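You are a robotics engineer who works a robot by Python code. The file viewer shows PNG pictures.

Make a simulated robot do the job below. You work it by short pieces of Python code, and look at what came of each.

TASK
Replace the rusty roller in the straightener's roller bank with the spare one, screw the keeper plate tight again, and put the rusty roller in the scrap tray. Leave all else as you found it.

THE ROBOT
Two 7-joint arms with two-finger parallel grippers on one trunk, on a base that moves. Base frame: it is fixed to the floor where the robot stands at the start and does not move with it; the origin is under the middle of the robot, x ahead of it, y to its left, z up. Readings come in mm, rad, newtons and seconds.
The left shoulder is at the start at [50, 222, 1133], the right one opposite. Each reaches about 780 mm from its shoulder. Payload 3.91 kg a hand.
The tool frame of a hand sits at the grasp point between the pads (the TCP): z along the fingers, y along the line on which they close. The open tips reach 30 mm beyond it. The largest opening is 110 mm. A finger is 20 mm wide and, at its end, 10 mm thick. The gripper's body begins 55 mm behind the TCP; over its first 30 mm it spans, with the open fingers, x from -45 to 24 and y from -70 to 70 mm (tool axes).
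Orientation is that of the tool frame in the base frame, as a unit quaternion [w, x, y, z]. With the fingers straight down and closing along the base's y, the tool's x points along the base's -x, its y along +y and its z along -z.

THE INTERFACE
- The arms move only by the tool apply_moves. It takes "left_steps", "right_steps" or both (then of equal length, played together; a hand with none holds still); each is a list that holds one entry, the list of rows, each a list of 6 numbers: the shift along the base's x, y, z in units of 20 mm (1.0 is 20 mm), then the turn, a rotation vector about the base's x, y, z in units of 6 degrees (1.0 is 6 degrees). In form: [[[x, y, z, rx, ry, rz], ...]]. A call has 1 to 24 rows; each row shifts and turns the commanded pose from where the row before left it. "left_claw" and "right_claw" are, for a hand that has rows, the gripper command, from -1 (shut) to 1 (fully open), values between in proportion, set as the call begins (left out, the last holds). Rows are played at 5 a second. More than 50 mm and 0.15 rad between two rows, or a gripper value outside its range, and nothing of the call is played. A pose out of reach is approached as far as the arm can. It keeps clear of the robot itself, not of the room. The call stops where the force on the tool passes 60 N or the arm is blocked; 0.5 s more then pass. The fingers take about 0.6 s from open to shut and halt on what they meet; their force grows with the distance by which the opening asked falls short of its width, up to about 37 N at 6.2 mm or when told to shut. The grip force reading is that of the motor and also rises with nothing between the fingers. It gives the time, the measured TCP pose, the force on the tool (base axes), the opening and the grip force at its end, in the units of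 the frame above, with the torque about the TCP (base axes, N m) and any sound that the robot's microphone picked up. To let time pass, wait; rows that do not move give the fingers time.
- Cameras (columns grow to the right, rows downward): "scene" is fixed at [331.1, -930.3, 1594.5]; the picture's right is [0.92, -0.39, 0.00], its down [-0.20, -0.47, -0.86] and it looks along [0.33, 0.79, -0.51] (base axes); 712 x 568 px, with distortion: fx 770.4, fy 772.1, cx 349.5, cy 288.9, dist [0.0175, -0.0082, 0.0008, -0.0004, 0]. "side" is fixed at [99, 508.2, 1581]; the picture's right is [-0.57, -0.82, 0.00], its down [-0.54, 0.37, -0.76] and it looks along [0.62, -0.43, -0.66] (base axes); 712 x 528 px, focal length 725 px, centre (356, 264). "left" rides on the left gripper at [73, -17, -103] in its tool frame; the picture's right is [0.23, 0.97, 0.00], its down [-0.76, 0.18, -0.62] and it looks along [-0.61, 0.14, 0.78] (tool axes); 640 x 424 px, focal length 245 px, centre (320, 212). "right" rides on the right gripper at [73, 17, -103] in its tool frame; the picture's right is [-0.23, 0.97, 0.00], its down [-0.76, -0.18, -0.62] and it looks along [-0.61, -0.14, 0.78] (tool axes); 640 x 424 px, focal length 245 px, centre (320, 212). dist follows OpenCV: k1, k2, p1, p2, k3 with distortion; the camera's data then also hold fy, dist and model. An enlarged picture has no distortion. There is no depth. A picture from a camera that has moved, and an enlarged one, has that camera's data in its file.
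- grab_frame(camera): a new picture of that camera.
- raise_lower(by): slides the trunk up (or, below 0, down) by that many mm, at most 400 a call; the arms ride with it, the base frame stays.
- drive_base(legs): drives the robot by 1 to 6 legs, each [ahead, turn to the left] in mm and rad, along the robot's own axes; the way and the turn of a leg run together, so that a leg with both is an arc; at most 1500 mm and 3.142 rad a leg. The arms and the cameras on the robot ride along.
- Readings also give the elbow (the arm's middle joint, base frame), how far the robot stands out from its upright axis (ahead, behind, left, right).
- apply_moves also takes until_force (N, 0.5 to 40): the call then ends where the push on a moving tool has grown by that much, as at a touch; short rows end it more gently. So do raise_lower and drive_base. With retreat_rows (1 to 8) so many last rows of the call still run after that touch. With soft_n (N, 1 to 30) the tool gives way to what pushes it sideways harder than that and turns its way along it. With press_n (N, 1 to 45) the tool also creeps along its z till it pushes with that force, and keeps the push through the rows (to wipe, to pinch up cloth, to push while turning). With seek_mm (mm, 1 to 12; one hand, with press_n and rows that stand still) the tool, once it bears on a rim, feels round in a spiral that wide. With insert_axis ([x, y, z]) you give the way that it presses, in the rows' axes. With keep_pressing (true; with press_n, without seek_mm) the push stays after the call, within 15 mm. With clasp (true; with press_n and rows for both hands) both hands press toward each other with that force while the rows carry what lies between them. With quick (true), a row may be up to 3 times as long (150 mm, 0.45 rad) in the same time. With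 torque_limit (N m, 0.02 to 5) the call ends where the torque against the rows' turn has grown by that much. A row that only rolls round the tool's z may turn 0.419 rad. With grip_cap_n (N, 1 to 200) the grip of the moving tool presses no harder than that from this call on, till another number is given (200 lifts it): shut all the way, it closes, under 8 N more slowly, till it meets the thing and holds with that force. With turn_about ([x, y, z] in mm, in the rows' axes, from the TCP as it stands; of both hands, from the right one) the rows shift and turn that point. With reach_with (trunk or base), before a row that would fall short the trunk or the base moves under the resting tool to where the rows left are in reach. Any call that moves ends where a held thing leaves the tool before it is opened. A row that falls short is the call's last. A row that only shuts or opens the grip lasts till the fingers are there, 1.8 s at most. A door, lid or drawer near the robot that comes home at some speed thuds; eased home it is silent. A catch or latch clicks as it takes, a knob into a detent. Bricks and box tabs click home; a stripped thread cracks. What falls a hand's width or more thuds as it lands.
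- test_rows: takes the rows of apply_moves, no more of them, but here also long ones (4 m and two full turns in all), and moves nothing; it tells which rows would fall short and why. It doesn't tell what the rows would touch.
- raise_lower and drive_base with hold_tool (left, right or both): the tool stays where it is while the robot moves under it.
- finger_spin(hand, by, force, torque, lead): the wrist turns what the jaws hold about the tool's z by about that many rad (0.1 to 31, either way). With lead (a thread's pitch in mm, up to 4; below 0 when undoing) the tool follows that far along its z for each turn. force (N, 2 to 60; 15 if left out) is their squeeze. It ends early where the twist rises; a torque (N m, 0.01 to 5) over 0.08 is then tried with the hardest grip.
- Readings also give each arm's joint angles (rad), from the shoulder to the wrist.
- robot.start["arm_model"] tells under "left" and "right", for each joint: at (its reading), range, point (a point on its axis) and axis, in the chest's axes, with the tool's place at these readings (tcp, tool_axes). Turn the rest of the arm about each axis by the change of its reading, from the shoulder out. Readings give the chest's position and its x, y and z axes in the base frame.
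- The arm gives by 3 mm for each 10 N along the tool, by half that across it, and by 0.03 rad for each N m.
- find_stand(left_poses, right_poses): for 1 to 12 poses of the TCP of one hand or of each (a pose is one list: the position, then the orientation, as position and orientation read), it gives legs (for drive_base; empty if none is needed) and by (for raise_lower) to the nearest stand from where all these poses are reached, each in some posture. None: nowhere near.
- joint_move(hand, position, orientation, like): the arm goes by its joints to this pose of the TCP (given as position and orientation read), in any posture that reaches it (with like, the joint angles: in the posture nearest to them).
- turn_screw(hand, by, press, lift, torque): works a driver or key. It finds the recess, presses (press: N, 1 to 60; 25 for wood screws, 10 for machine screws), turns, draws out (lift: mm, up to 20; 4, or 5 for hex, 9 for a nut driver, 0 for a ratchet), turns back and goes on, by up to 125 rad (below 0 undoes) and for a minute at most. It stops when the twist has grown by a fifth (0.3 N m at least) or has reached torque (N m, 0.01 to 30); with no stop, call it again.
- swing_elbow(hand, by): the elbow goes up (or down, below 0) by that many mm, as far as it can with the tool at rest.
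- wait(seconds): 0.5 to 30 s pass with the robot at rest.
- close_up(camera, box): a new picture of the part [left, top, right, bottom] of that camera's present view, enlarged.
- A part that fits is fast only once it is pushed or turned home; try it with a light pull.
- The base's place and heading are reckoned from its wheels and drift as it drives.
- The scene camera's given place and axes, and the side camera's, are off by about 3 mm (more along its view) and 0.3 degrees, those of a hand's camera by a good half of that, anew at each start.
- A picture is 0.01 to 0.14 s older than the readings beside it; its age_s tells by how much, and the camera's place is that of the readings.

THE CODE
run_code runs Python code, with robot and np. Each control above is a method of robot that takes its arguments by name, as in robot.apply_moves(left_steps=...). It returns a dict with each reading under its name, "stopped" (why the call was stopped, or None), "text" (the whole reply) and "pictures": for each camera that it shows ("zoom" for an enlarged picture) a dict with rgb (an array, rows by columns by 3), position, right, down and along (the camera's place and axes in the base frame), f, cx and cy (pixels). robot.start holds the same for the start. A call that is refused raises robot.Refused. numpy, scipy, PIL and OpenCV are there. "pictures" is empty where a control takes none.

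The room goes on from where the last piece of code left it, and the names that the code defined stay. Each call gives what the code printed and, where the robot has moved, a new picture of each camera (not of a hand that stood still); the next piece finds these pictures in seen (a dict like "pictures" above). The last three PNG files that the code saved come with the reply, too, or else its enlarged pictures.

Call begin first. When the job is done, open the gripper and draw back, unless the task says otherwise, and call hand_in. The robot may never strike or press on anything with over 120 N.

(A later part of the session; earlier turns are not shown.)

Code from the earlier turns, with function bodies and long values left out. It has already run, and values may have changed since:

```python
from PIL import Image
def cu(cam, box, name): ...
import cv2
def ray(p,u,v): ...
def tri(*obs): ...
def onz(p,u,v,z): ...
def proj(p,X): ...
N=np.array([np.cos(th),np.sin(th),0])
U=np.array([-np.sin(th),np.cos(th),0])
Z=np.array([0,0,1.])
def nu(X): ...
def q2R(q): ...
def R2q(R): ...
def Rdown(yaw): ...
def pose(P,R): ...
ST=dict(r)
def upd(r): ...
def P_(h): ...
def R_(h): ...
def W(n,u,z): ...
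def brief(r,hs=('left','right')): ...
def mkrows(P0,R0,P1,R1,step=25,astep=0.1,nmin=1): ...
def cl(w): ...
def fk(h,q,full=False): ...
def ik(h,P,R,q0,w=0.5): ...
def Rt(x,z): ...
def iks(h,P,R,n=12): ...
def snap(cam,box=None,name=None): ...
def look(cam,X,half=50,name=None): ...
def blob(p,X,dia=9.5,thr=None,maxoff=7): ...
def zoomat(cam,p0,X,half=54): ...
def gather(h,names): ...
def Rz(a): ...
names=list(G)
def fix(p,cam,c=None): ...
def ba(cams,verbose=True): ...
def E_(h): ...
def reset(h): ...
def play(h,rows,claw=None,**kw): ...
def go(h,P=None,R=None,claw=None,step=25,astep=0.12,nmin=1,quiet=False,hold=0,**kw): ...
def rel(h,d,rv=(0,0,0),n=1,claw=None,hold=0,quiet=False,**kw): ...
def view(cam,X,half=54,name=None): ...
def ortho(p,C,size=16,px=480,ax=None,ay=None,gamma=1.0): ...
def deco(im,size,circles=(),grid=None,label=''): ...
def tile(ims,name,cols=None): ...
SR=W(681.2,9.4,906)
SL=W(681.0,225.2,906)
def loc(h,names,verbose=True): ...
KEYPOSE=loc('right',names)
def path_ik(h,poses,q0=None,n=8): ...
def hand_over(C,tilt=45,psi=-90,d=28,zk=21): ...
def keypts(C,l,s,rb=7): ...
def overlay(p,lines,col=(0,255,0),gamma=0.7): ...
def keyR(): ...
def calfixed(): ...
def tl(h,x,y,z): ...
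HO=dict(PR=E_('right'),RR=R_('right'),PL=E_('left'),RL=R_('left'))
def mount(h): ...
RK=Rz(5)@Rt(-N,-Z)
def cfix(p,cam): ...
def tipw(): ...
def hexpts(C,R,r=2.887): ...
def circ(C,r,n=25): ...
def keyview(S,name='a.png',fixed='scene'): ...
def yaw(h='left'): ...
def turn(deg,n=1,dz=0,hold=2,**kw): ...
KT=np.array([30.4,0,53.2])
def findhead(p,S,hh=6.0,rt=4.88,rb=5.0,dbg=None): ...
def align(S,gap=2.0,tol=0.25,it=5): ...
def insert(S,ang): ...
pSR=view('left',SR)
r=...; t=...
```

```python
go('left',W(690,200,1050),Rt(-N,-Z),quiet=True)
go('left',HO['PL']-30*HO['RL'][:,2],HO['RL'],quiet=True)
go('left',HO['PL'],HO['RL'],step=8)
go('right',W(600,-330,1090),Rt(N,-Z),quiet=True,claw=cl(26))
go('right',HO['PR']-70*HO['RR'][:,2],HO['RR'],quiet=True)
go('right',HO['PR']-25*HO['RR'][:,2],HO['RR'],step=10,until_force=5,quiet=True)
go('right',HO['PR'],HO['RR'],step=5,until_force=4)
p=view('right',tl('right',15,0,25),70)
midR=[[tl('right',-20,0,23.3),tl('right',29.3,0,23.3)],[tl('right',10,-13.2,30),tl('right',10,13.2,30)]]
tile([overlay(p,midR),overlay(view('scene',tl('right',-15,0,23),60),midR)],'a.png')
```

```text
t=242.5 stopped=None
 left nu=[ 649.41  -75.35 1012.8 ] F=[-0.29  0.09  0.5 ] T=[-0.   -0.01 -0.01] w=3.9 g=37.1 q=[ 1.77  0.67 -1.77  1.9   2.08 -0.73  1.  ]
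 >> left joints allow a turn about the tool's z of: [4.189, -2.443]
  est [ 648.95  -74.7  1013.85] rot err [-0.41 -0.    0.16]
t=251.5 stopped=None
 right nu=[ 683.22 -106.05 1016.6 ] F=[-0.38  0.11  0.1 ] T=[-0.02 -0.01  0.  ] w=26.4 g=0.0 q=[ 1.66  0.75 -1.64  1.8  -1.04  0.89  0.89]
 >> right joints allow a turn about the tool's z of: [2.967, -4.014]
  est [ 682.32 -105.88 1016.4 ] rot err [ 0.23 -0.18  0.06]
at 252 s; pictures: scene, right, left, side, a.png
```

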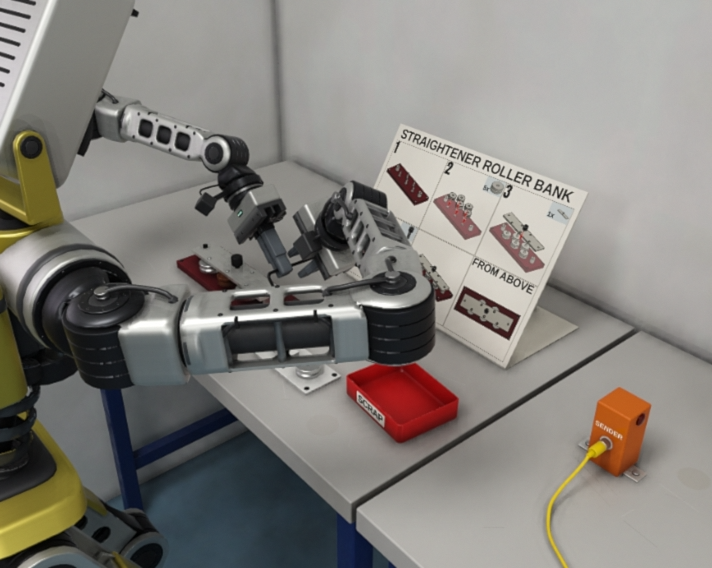

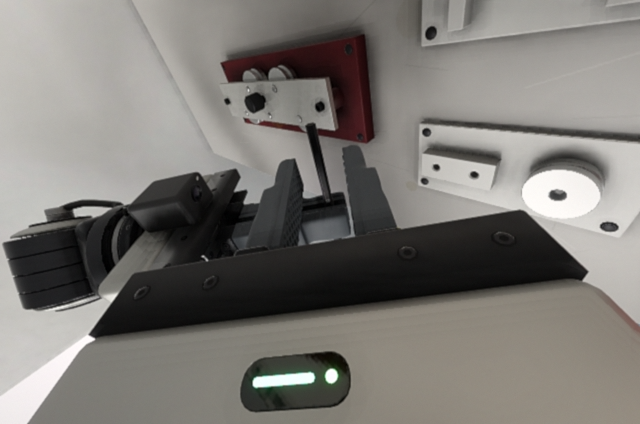

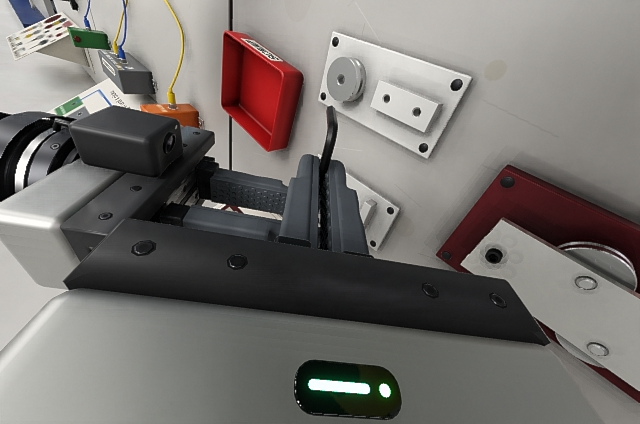

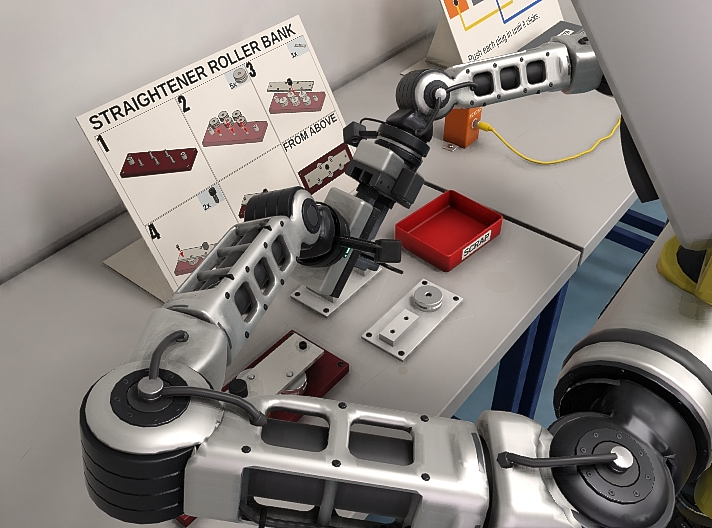

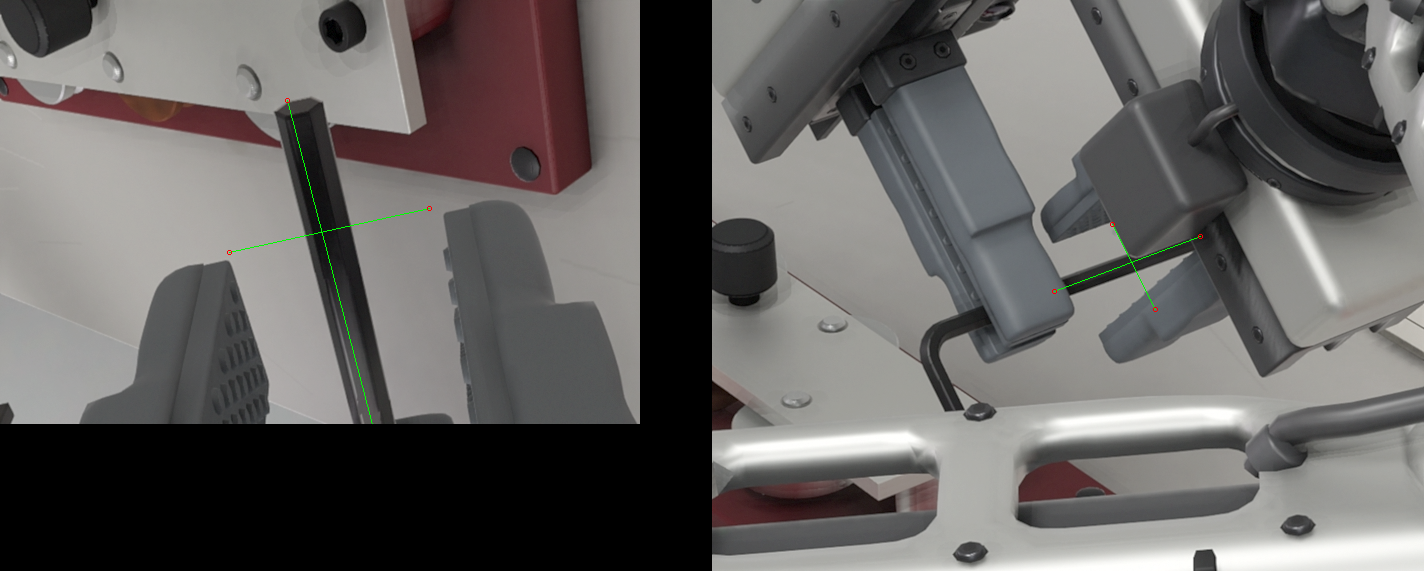

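```python
rel('right',[0,0,0],claw=cl(10),hold=2,quiet=True)
r=rel('right',[0,0,0],claw=-1,hold=4);brief(r,('left',))
assert ST['right_width']>2.5 and ST['right_grasp_force']>30
rel('left',[0,0,0],claw=cl(26),hold=3,quiet=True)
rel('left',-70*R_('left')[:,2],n=8,quiet=True)
go('left',W(620,200,1060),Rt(-N,-Z),quiet=True)
go('right',W(725,-124,1000),Rt(U,-Z),quiet=True)
go('right',KEYPOSE+12*Z,Rt(U,-Z),step=12)
X=loc('right',names)
sv=view('side',W(745,-140,890),60,'c.png')
sv=view('scene',W(745,-140,890),60,'b.png')
```

```text
t=253.9 stopped=None
 right nu=[ 682.12 -106.25 1017.7 ] F=[-0.68 -0.53 -0.4 ] T=[ 0.02 -0.02  0.  ] w=4.3 g=36.6 q=[ 1.67  0.75 -1.64  1.8  -1.04  0.89  0.89]
 >> right joints allow a turn about the tool's z of: [2.967, -4.014]
  est [ 682.29 -105.62 1016.28]
t=253.9 stopped=None
 left nu=[ 649.32  -75.32 1012.9 ] F=[0.62 0.34 0.  ] T=[-0.03 -0.02 -0.05] w=3.9 g=37.0 q=[ 1.77  0.67 -1.77  1.9   2.09 -0.73  1.  ]
 >> right joints allow a turn about the tool's z of: [2.967, -4.014]
t=264.8 stopped=None
 right nu=[ 737.07 -123.87  917.1 ] F=[0.21 0.35 0.6 ] T=[-0.01  0.02  0.  ] w=4.3 g=37.1 q=[ 1.64  0.3  -1.78  1.36 -1.46  1.41 -0.51]
 >> right joints allow a turn about the tool's z of: [3.491, -2.443]
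  est [ 736.8  -123.87  917.48] rot err [ 0.    0.   -0.01]
loc ['kb1', 'kb3', 'sbA', 'sbB'] true-est [ 1.18  1.03 -0.76] true [ 737.84 -122.68  917.11] read [ 737.07 -123.87  917.1 ]
at 265 s; pictures: scene, right, left, side, c.png, b.png
```

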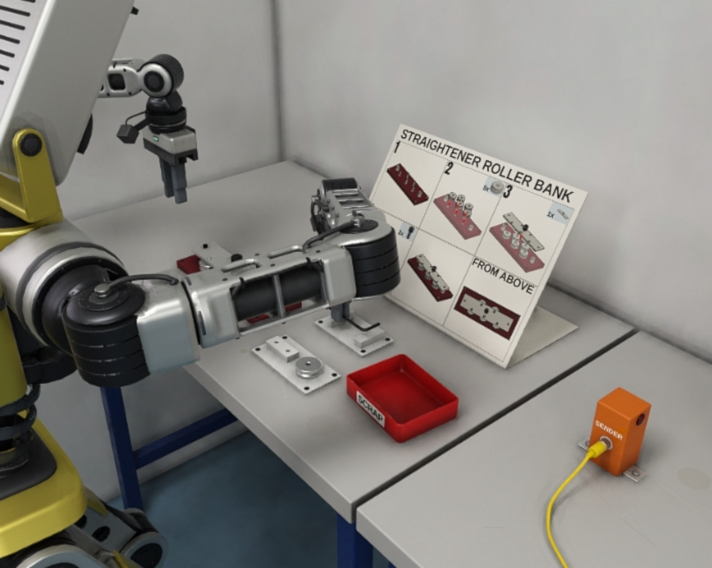

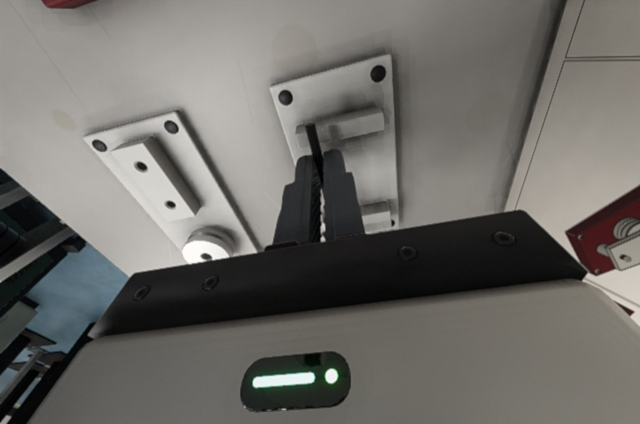

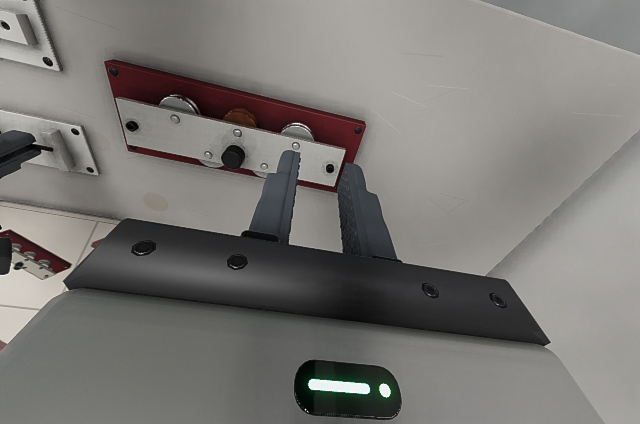

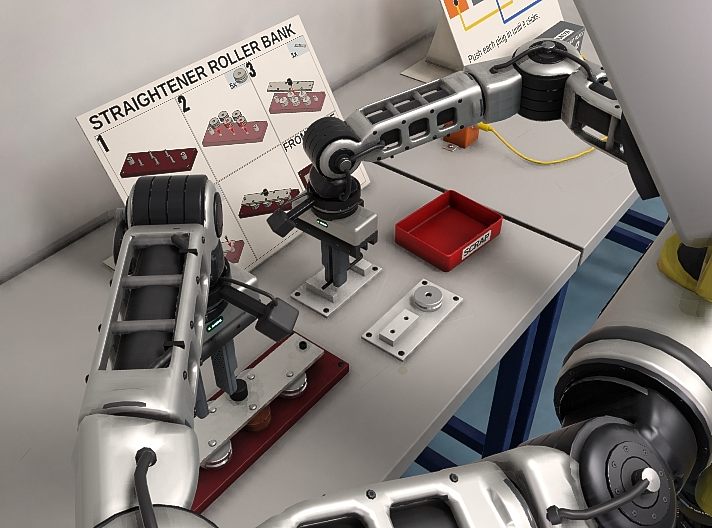

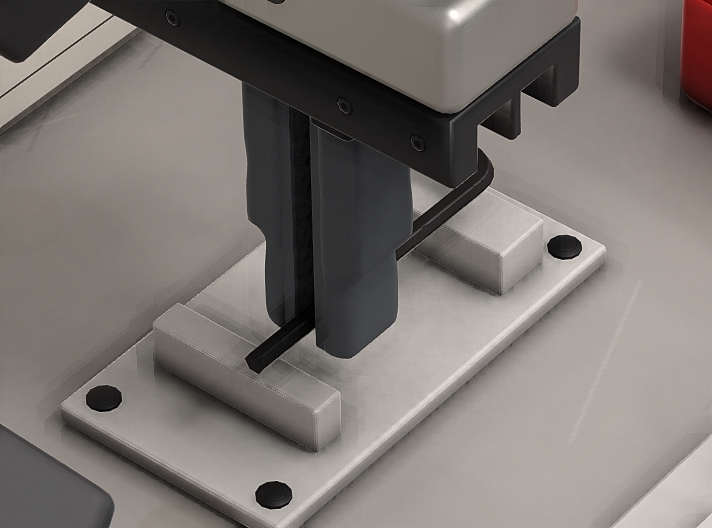

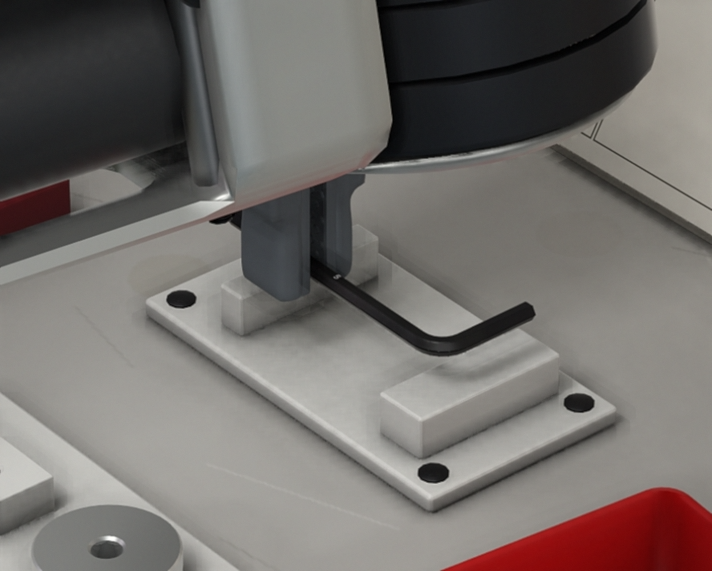

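```python
rel('right',W(-1.0,-0.6,-7),n=3,quiet=True)
r=rel('right',W(0,0,-7),n=14,until_force=2.5)
rel('right',[0,0,0],claw=cl(20),hold=3,quiet=True)
rel('right',[0,0,40],n=5,quiet=True)
kv=view('right',W(750,-140,882.5),140)
Image.fromarray(deco(ortho(kv,W(750,-140,882.5),120,600),120)).save('a.png')
go('right',W(680,-220,1030),quiet=True)
go('right',W(520,-420,1060),Rt(U,-Z),quiet=True)
```

```text
t=269.3 stopped=stopped in row 14 (right hand): the force on the tool changed by as much as was asked; the commanded pose now lies on the row's line, as far along as the tool got
 right nu=[ 735.42 -123.48  905.3 ] F=[-0.82  0.04  0.9 ] T=[-0.04 -0.05 -0.03] w=4.3 g=36.7 q=[ 1.62  0.3  -1.79  1.37 -1.48  1.39 -0.5 ]
 >> right joints allow a turn about the tool's z of: [3.491, -2.443]
 >> stopped in row 14 (right hand): the force on the tool changed by as much as was asked; the commanded pose now lies on the row's line, as far along as the tool got
  est [ 735.42 -123.48  905.3 ]
at 276 s; pictures: scene, right, side, a.png
```

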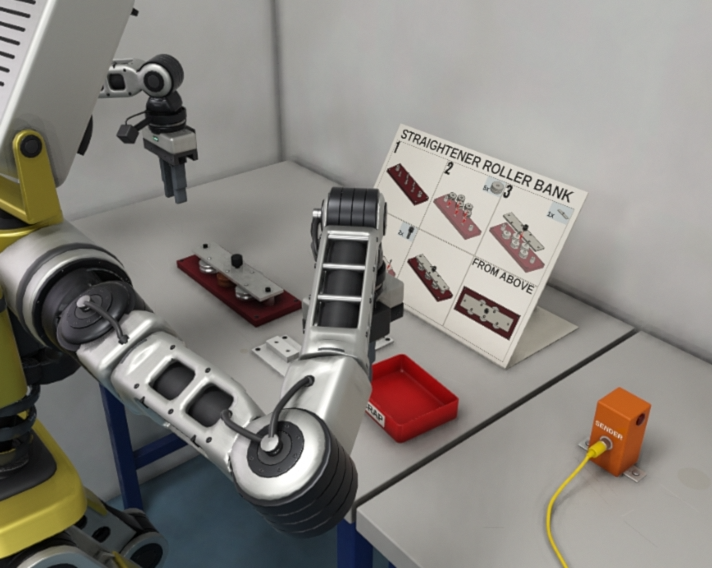

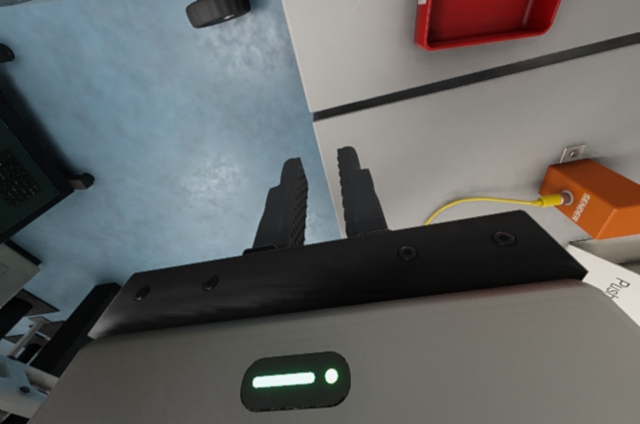

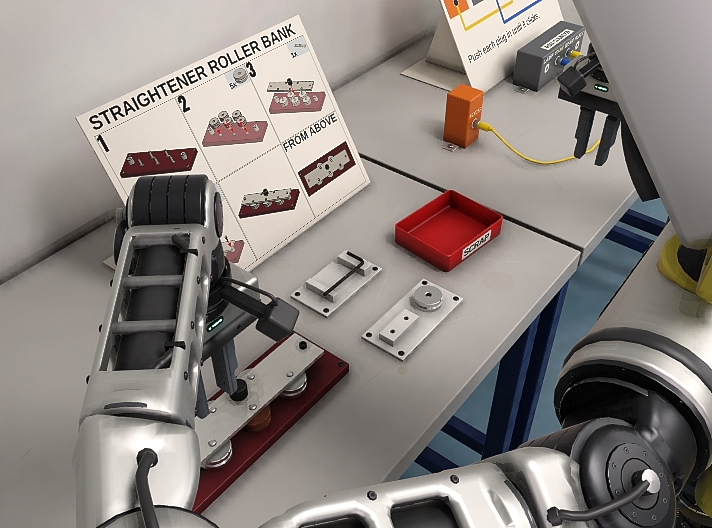

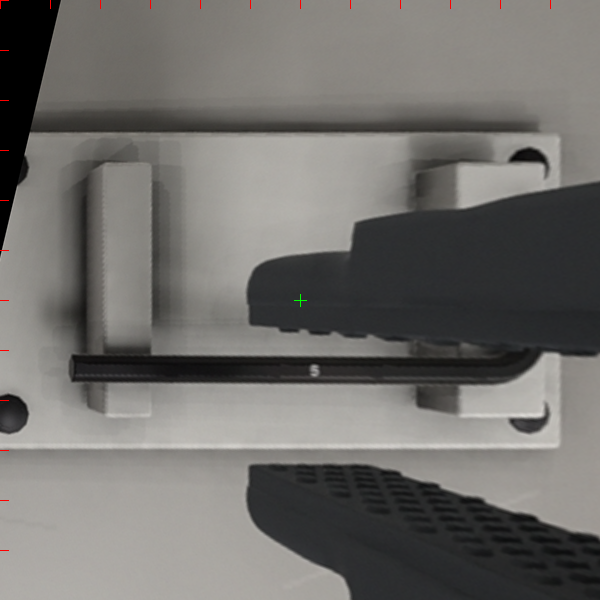

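```python
RD=Rt(-N,-Z)
go('left',W(750,135,1000),RD,claw=1,quiet=True)
pb=cfix(snap('left'),'left')
pk=view('left',W(681,117.4,900),150)
im1=deco(ortho(pk,W(681,117.4,900),120,720),120)
go('left',W(690,-60,1000),RD,quiet=True)
go('left',W(680,-120,950),RD,quiet=True)
pp=view('left',W(621,-120,877.5),80);ps=view('left',W(622,-187,881.7),80)
tile([deco(ortho(pp,W(621,-120,877.5),60,600),60),deco(ortho(ps,W(622,-187,881.7),60,600),60,[19])],'b.png')
Image.fromarray(im1).save('a.png')
go('left',W(640,-150,940),RD,quiet=True)
pp2=view('left',W(621,-120,877.5),80);ps2=view('left',W(622,-187,881.7),80)
tile([deco(ortho(pp2,W(621,-120,877.5),60,600),60),deco(ortho(ps2,W(622,-187,881.7),60,600),60,[19])],'c.png')
```

```text
at 283 s; pictures: scene, left, side, b.png, a.png, c.png
```

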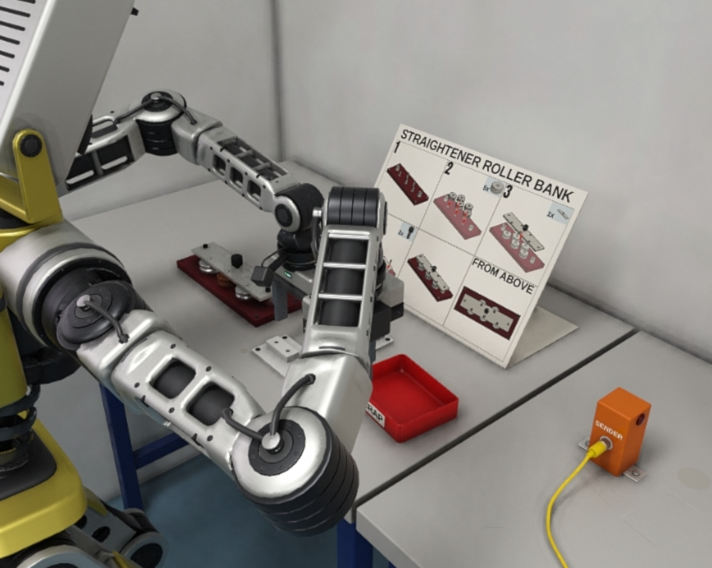

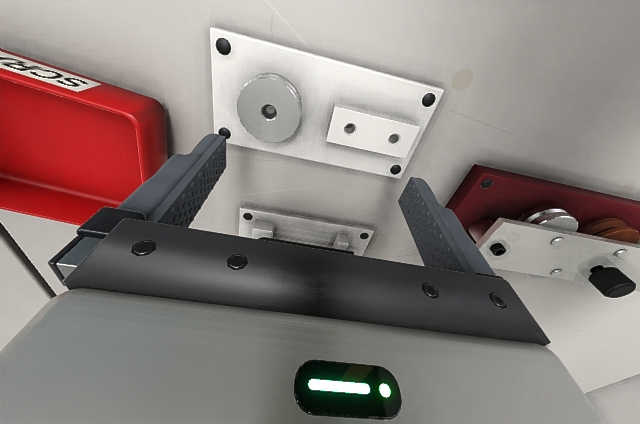

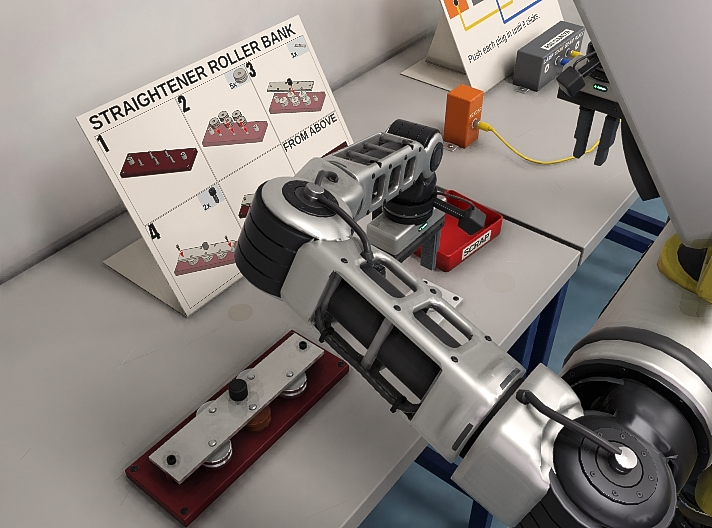

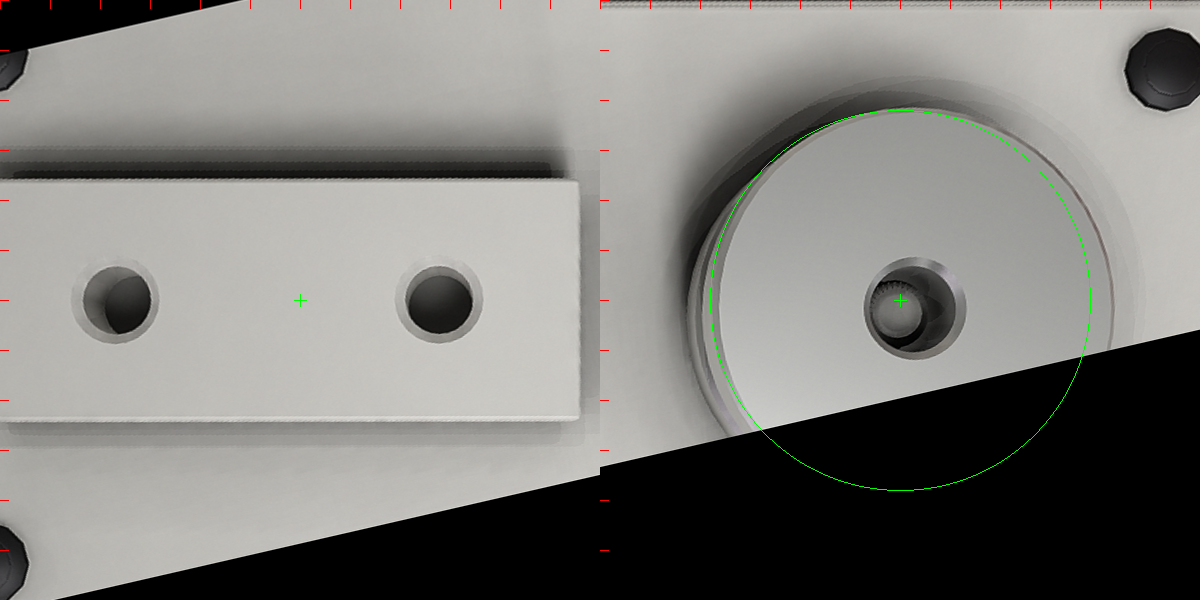

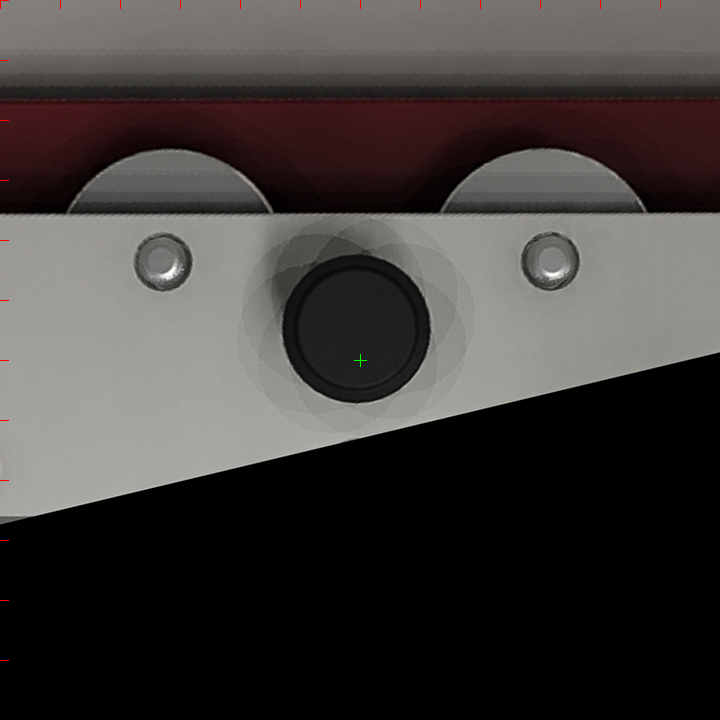

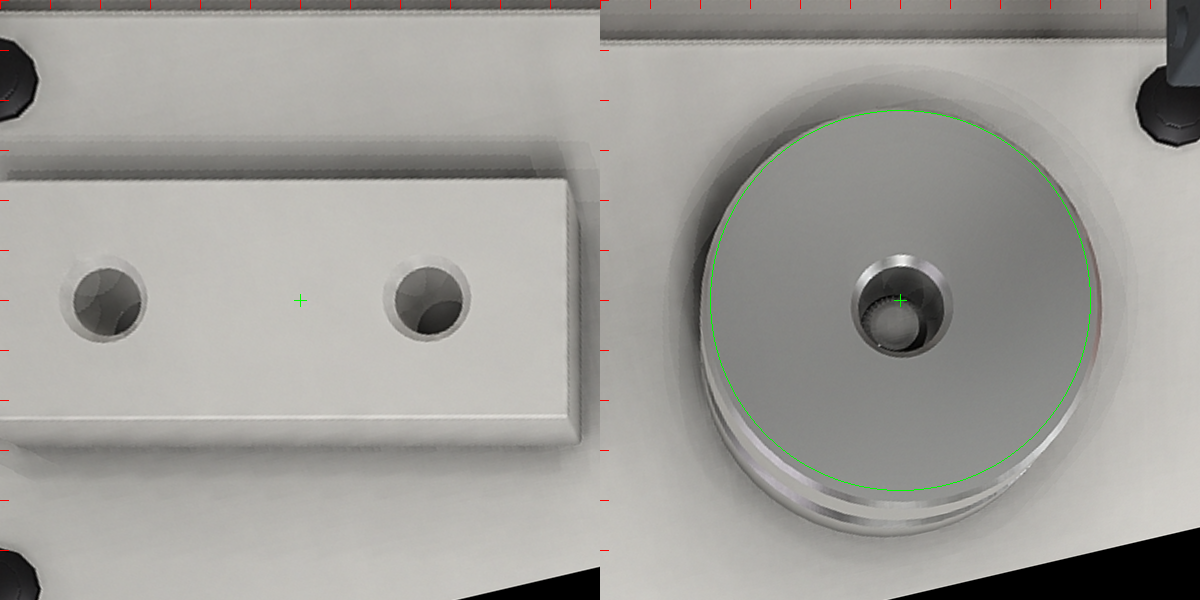

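```python
PK1=W(621.1,-101.0,878.5);PK2=W(621.1,-133.2,878.5);SP=W(621.4,-187.6,882)
SR=W(681.6,9.6,906.1);SL=W(681.3,225.4,906.2)
def over(S,zt,tol=0.3,it=4,hh=6.0,fn=None):
    for i in range(it):
        p=view('left',S);H,n=(fn or findhead)(p,S) if fn else findhead(p,S,hh);e=H-tl('left',0,0,30);e[2]=zt-E_('left')[2]
        print('  head',nu(H),n,'err',nu(e))
        if np.linalg.norm(e[:2])<tol and abs(e[2])<0.8:break
        if abs(e[2])<0.8:e[2]=0
        rel('left',e*(1 if np.linalg.norm(e)>1.5 else 0.7),n=int(np.linalg.norm(e)//3+1),hold=1,quiet=True)
    return H,p
go('left',W(660,-60,990),RD,claw=cl(24),quiet=True)
go('left',SR+60*Z,RD,quiet=True)
go('left',SR+34*Z,RD,quiet=True,step=8)
H,p=over(SR,940)
r=rel('left',[0,0,-12],n=16,until_force=2.5)
def fingview(S,name='a.png',fixed='scene'):
    p=view('left',S);q=view(fixed,S+5*Z,40)
    ax=[[tl('left',0,0,-10),tl('left',0,0,50)]]
    c=proj(q,S+5*Z).astype(int);x0=max(0,c[0]-141);y0=max(0,c[1]-141)
    b=cv2.resize(overlay(q,ax)[y0:y0+282,x0:x0+282],(424,424),interpolation=cv2.INTER_CUBIC)
    tile([overlay(p,ax),b],name);return p
p=fingview(SR)
```

```text
head [682.15   9.28 906.1 ] 181 err [ 1.05 -0.42 -0.99]
  head [682.23   9.56 906.1 ] 190 err [ 0.45  0.34 -0.18]
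  head [681.46   8.81 906.1 ] 188 err [-0.84 -0.76 -0.23]
  head [681.86   8.88 906.1 ] 189 err [ 0.02 -0.15 -0.44]
t=291.7 stopped=stopped in row 16 (left hand): the force on the tool changed by as much as was asked; the commanded pose now lies on the row's line, as far along as the tool got
 left nu=[682.45   8.39 930.6 ] F=[ 0.49  0.58 -0.2 ] T=[0.03 0.   0.01] w=24.0 g=0.0 q=[ 1.83  0.42 -1.95  1.68  1.78 -1.28  1.17]
 >> left joints allow a turn about the tool's z of: [4.189, -2.094]
 >> stopped in row 16 (left hand): the force on the tool changed by as much as was asked; the commanded pose now lies on the row's line, as far along as the tool got
  est [682.45   8.39 930.6 ]
at 292 s; pictures: scene, left, side, a.png
```

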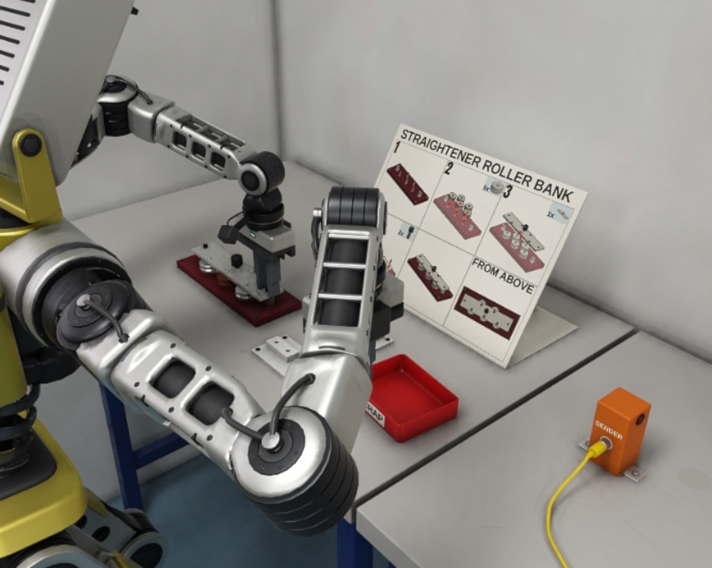

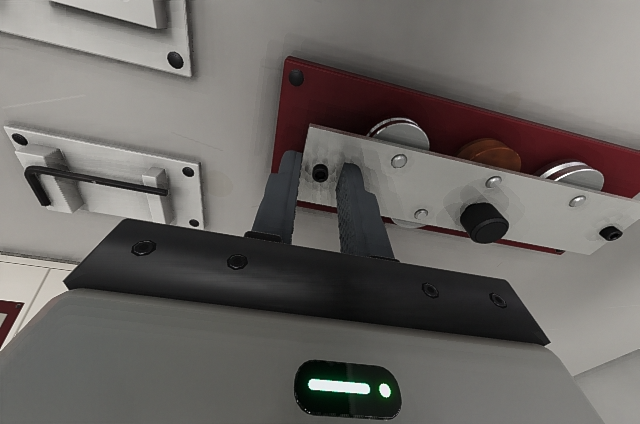

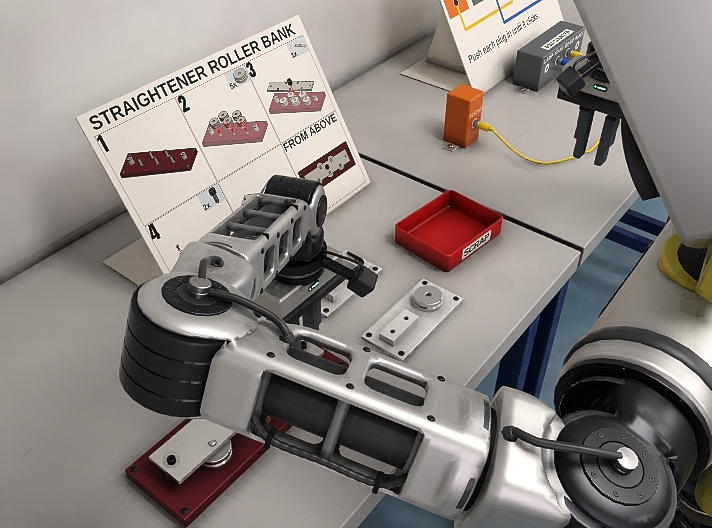

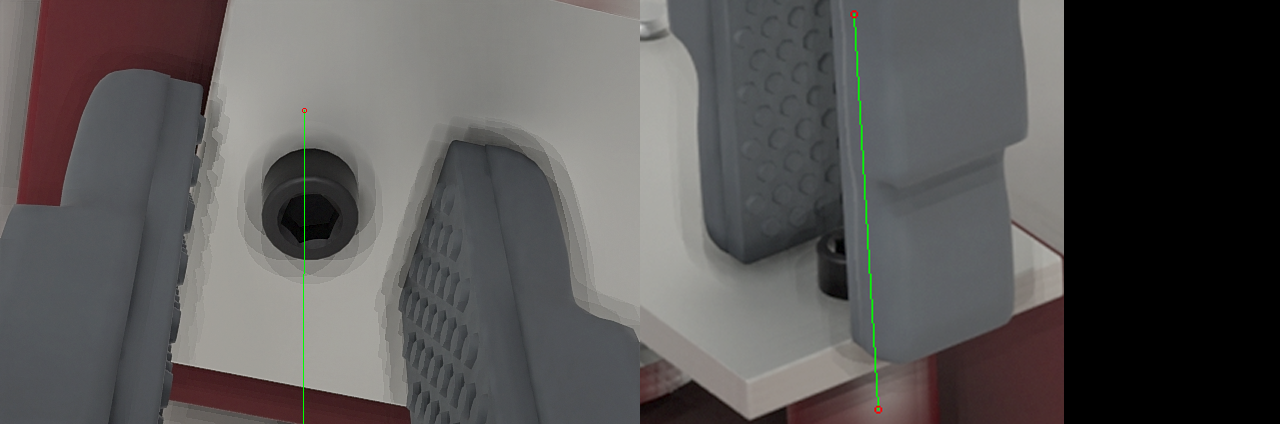

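```python
rel('left',[0,0,1.2],hold=1,quiet=True)
H,p=over(SR,E_('left')[2],it=3)
def spin(by,**kw):
    r=upd(robot.finger_spin(hand='left',by=by,**kw));reset('left');brief(r,('left',));print('yaw',yaw());return r
r=spin(-12.6,lead=-1.0,force=15)
p=fingview(SR+2*Z)
```

```text
head [682.42   9.53 906.1 ] 202 err [-0.04  0.62  0.01]
  head [682.14   9.86 906.1 ] 203 err [-0.15  0.51 -0.14]
  head [681.96  10.26 906.1 ] 201 err [-0.15  0.5  -0.2 ]
t=346.3 stopped=None
 left nu=[681.95   9.16 935.5 ] F=[-0.29  0.09 -0.9 ] T=[-0.05  0.    0.01] w=15.8 g=0.0 q=[ 1.3   0.44 -1.26  1.68  1.34 -1.79  1.21]
 >> fingers rolled: -12.601
 >> strokes: 6
yaw 2.425778106626492
at 346 s; pictures: scene, left, side, a.png
```

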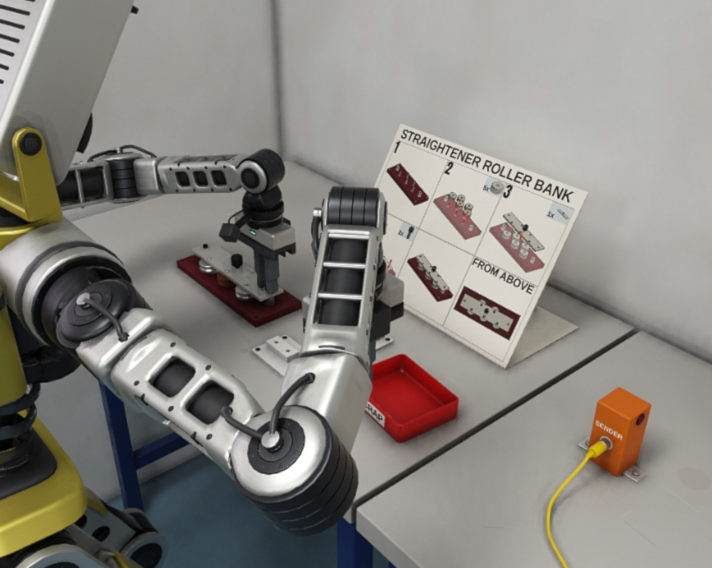

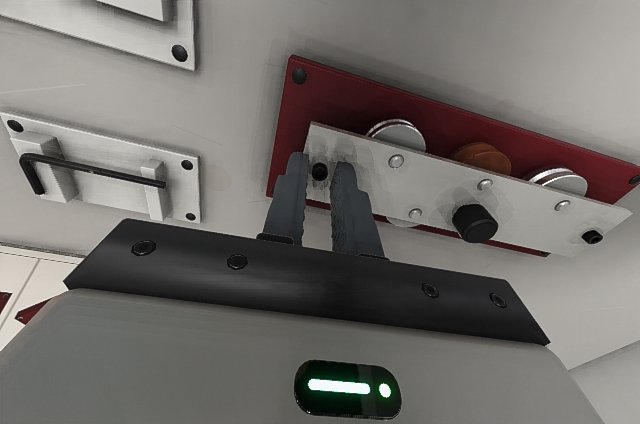

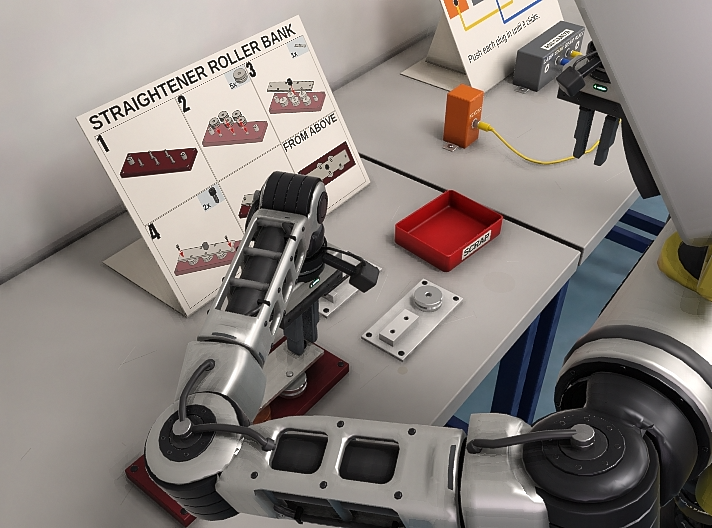

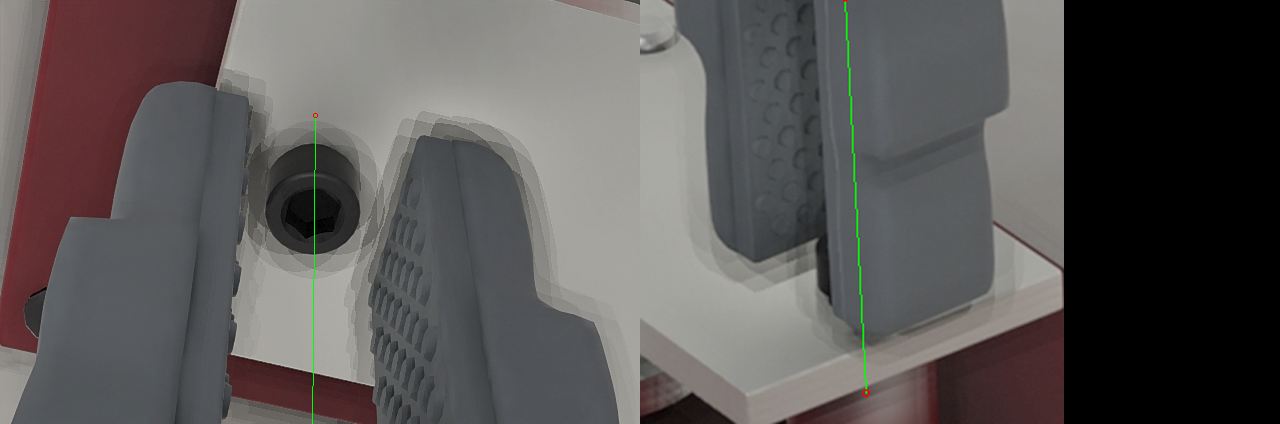

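```python
rel('left',[0,0,-2.5],n=3,hold=1,until_force=3)
r=spin(-31,lead=-1.0,force=15)
p=fingview(SR+6*Z)
```

```text
t=347.3 stopped=None
 left nu=[681.02   9.55 933.8 ] F=[0.25 0.13 0.1 ] T=[ 0.01  0.01 -0.02] w=15.8 g=0.1 q=[ 1.3   0.44 -1.26  1.68  1.34 -1.78  1.2 ]
 >> left joints allow a turn about the tool's z of: [4.189, -1.745]
  est [681.61   9.17 933.31]
t=410.4 stopped=None
 left nu=[681.72   9.44 936.2 ] F=[ 0.4  0.3 -1.5] T=[ 0.03 -0.01  0.01] w=15.3 g=0.1 q=[ 1.09  0.34 -0.97  1.66  1.13 -2.01  2.53]
 >> fingers rolled: -17.104
 >> strokes: 6
yaw 83.61142826194613
at 410 s; pictures: scene, left, side, a.png
```

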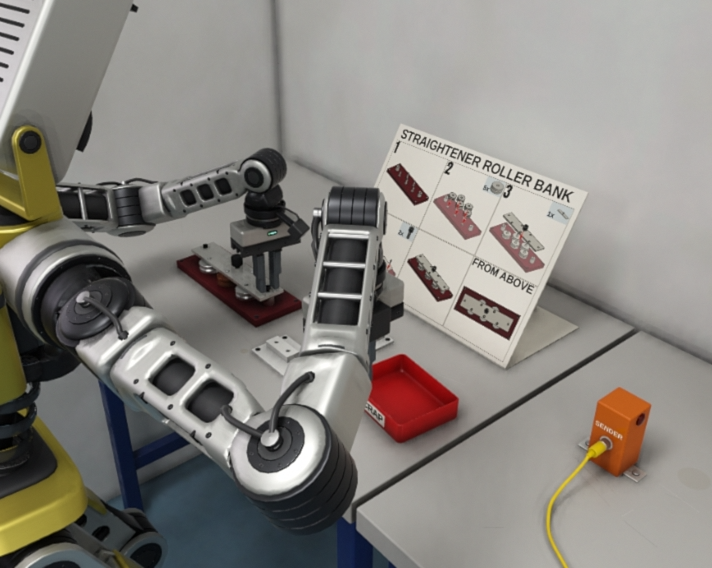

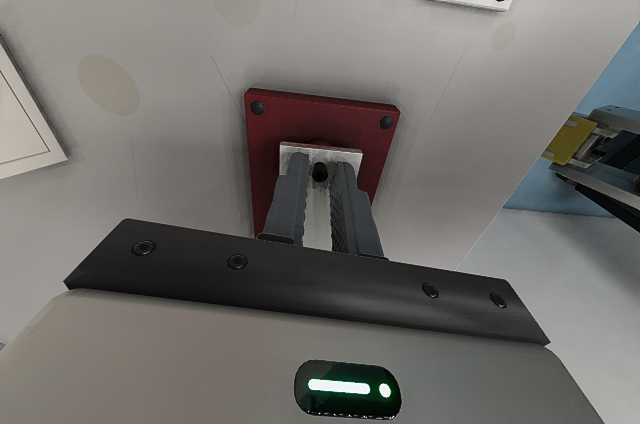

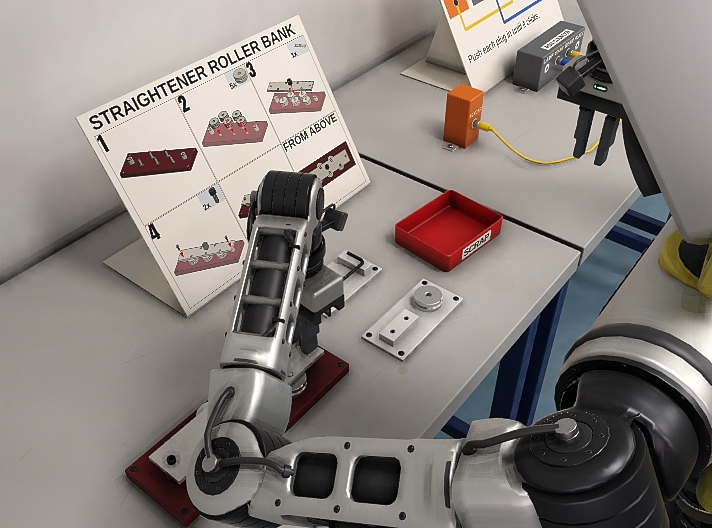

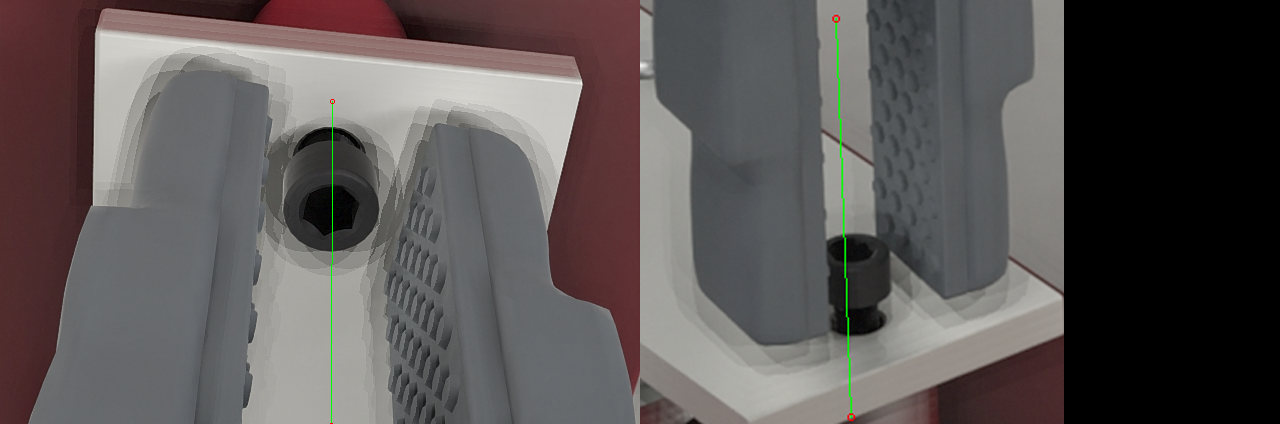

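```python
def headz(S,cam='scene'):
    q=view(cam,S+4*Z,40)
    v=(q['position']-S)*[1,1,0];v/=np.linalg.norm(v);ax=np.cross(Z,v)
    return deco(ortho(q,S,30,424,ax=ax,ay=-Z,gamma=0.6),30,grid=1)
def elbow_up(zt=1190):
    dz=zt-ST['left_elbow'][2]
    if dz>20:
        r=upd(robot.swing_elbow(hand='left',by=float(dz)));reset('left')
    print('elbow',nu(np.array(ST['left_elbow'])),ST['left_joint angles'])
print(nu(np.array(ST['left_elbow'])))
P0=E_('left')
rel('left',[0,0,15],n=3,quiet=True)
elbow_up()
go('left',P0+15*Z,RD,quiet=True)
S=SR+4.9*Z
go('left',S+34*Z,RD,quiet=True,step=6)
im=headz(SR)
H,p=over(S,S[2]+24.0,hh=6.0)
r=spin(-31,lead=-1.0,force=15)
p=fingview(SR+6*Z)
Image.fromarray(im).save('b.png')
```

```text
[ 539.37  233.87 1015.2 ]
elbow [ 557.13  261.43 1187.1 ] [1.751, 0.447, -1.805, 1.662, 1.737, -1.417, 2.623]
  head [681.97   9.83 911.  ] 191 err [ -0.2    0.03 -10.89]
  head [682.64   9.78 911.  ] 197 err [0.71 0.12 0.76]
  head [682.17   9.36 911.  ] 198 err [-0.2  -0.34  1.  ]
  head [681.81   9.35 911.  ] 206 err [-0.09 -0.32  0.27]
t=435.1 stopped=it has come off its thread and is still held
 left nu=[681.08   9.74 940.2 ] F=[-0.42  0.34  1.3 ] T=[-0.02  0.04  0.03] w=8.9 g=22.5 q=[ 1.47  0.47 -1.47  1.68  1.49 -1.64  2.59]
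 >> fingers rolled: -4.538
 >> strokes: 2
 >> stopped: it has come off its thread and is still held
yaw 80.28333796931858
at 435 s; pictures: scene, left, side, a.png, b.png
```

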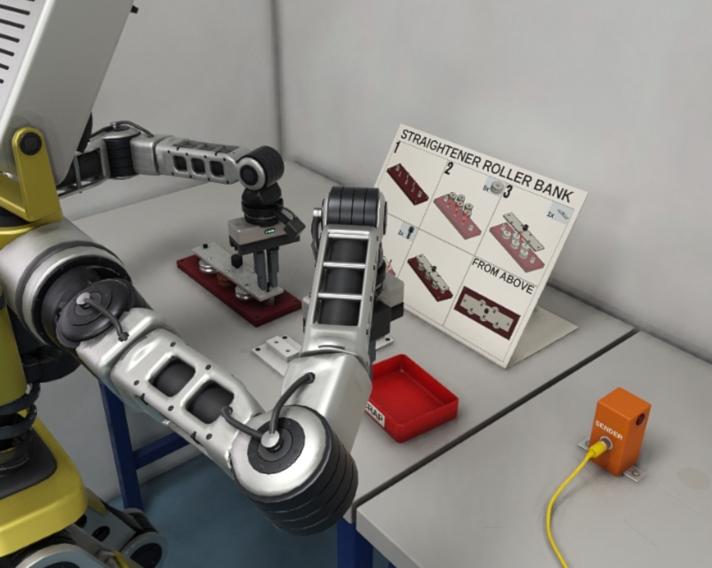

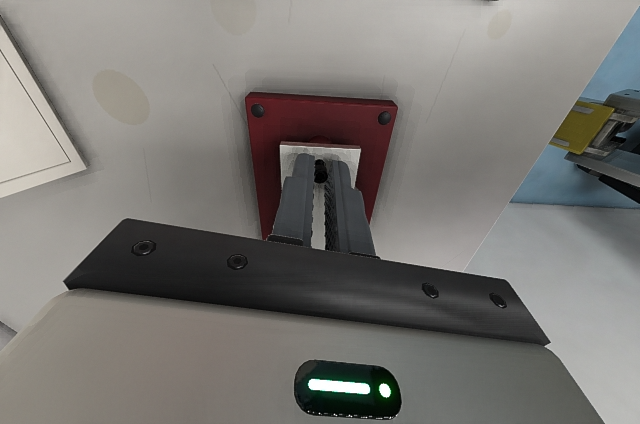

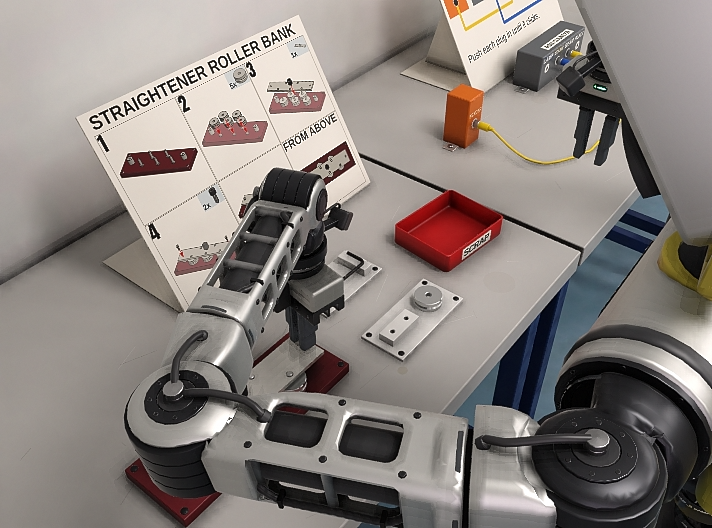

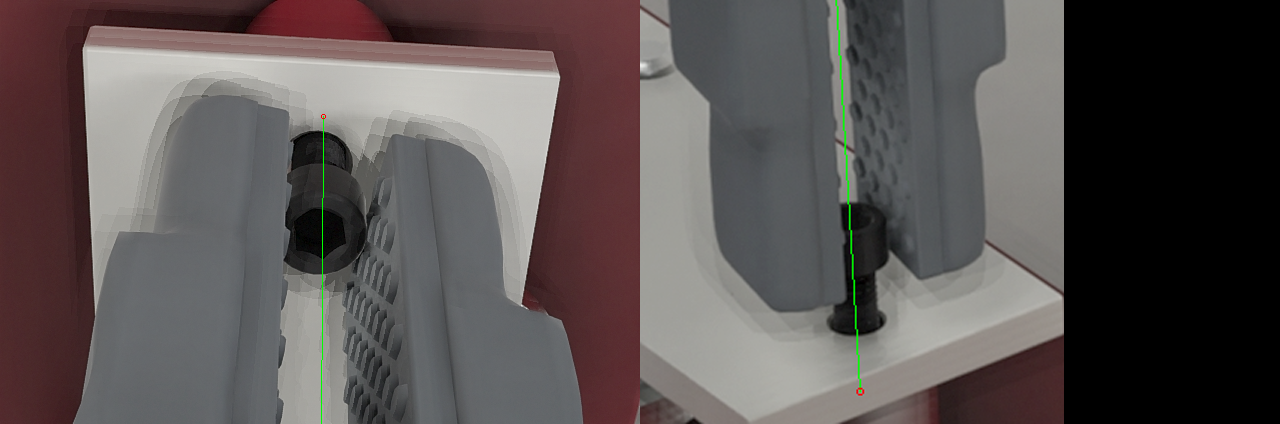

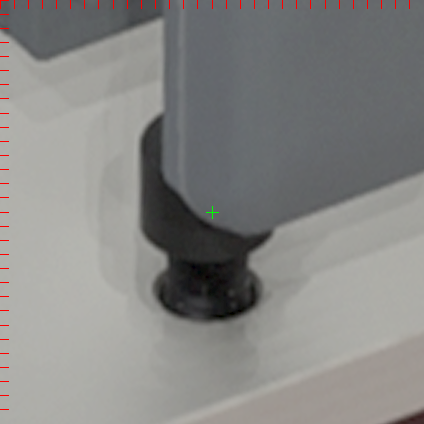

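```python
rel('left',[0,0,16],n=12,until_force=4)
def screwview(name='a.png',L=12):
    T=tl('left',0,0,30+L/2)
    p=view('left',tl('left',0,0,36));q=view('scene',T,40);q2=view('side',T,45)
    ax=[[tl('left',0,0,24),tl('left',0,0,30)],[tl('left',0,0,30),tl('left',0,0,30+L)]]
    out=[overlay(p,ax,gamma=0.5)[:,108:532]]
    for qq in(q,q2):
        c=proj(qq,T).astype(int);x0=max(0,c[0]-106);y0=max(0,c[1]-106)
        out.append(cv2.resize(overlay(qq,ax,gamma=0.6)[y0:y0+212,x0:x0+212],(424,424),interpolation=cv2.INTER_CUBIC))
    tile(out,name);return p,q,q2
p,q,q2=screwview()
```

```text
t=437.9 stopped=None
 left nu=[681.18   9.71 955.7 ] F=[-0.18 -0.26 -0.5 ] T=[-0.03  0.01 -0.01] w=8.9 g=22.1 q=[ 1.49  0.47 -1.45  1.68  1.51 -1.67  2.59]
 >> left joints allow a turn about the tool's z of: [5.585, -0.349]
  est [681.14   9.61 955.83]
at 438 s; pictures: scene, left, side, a.png
```

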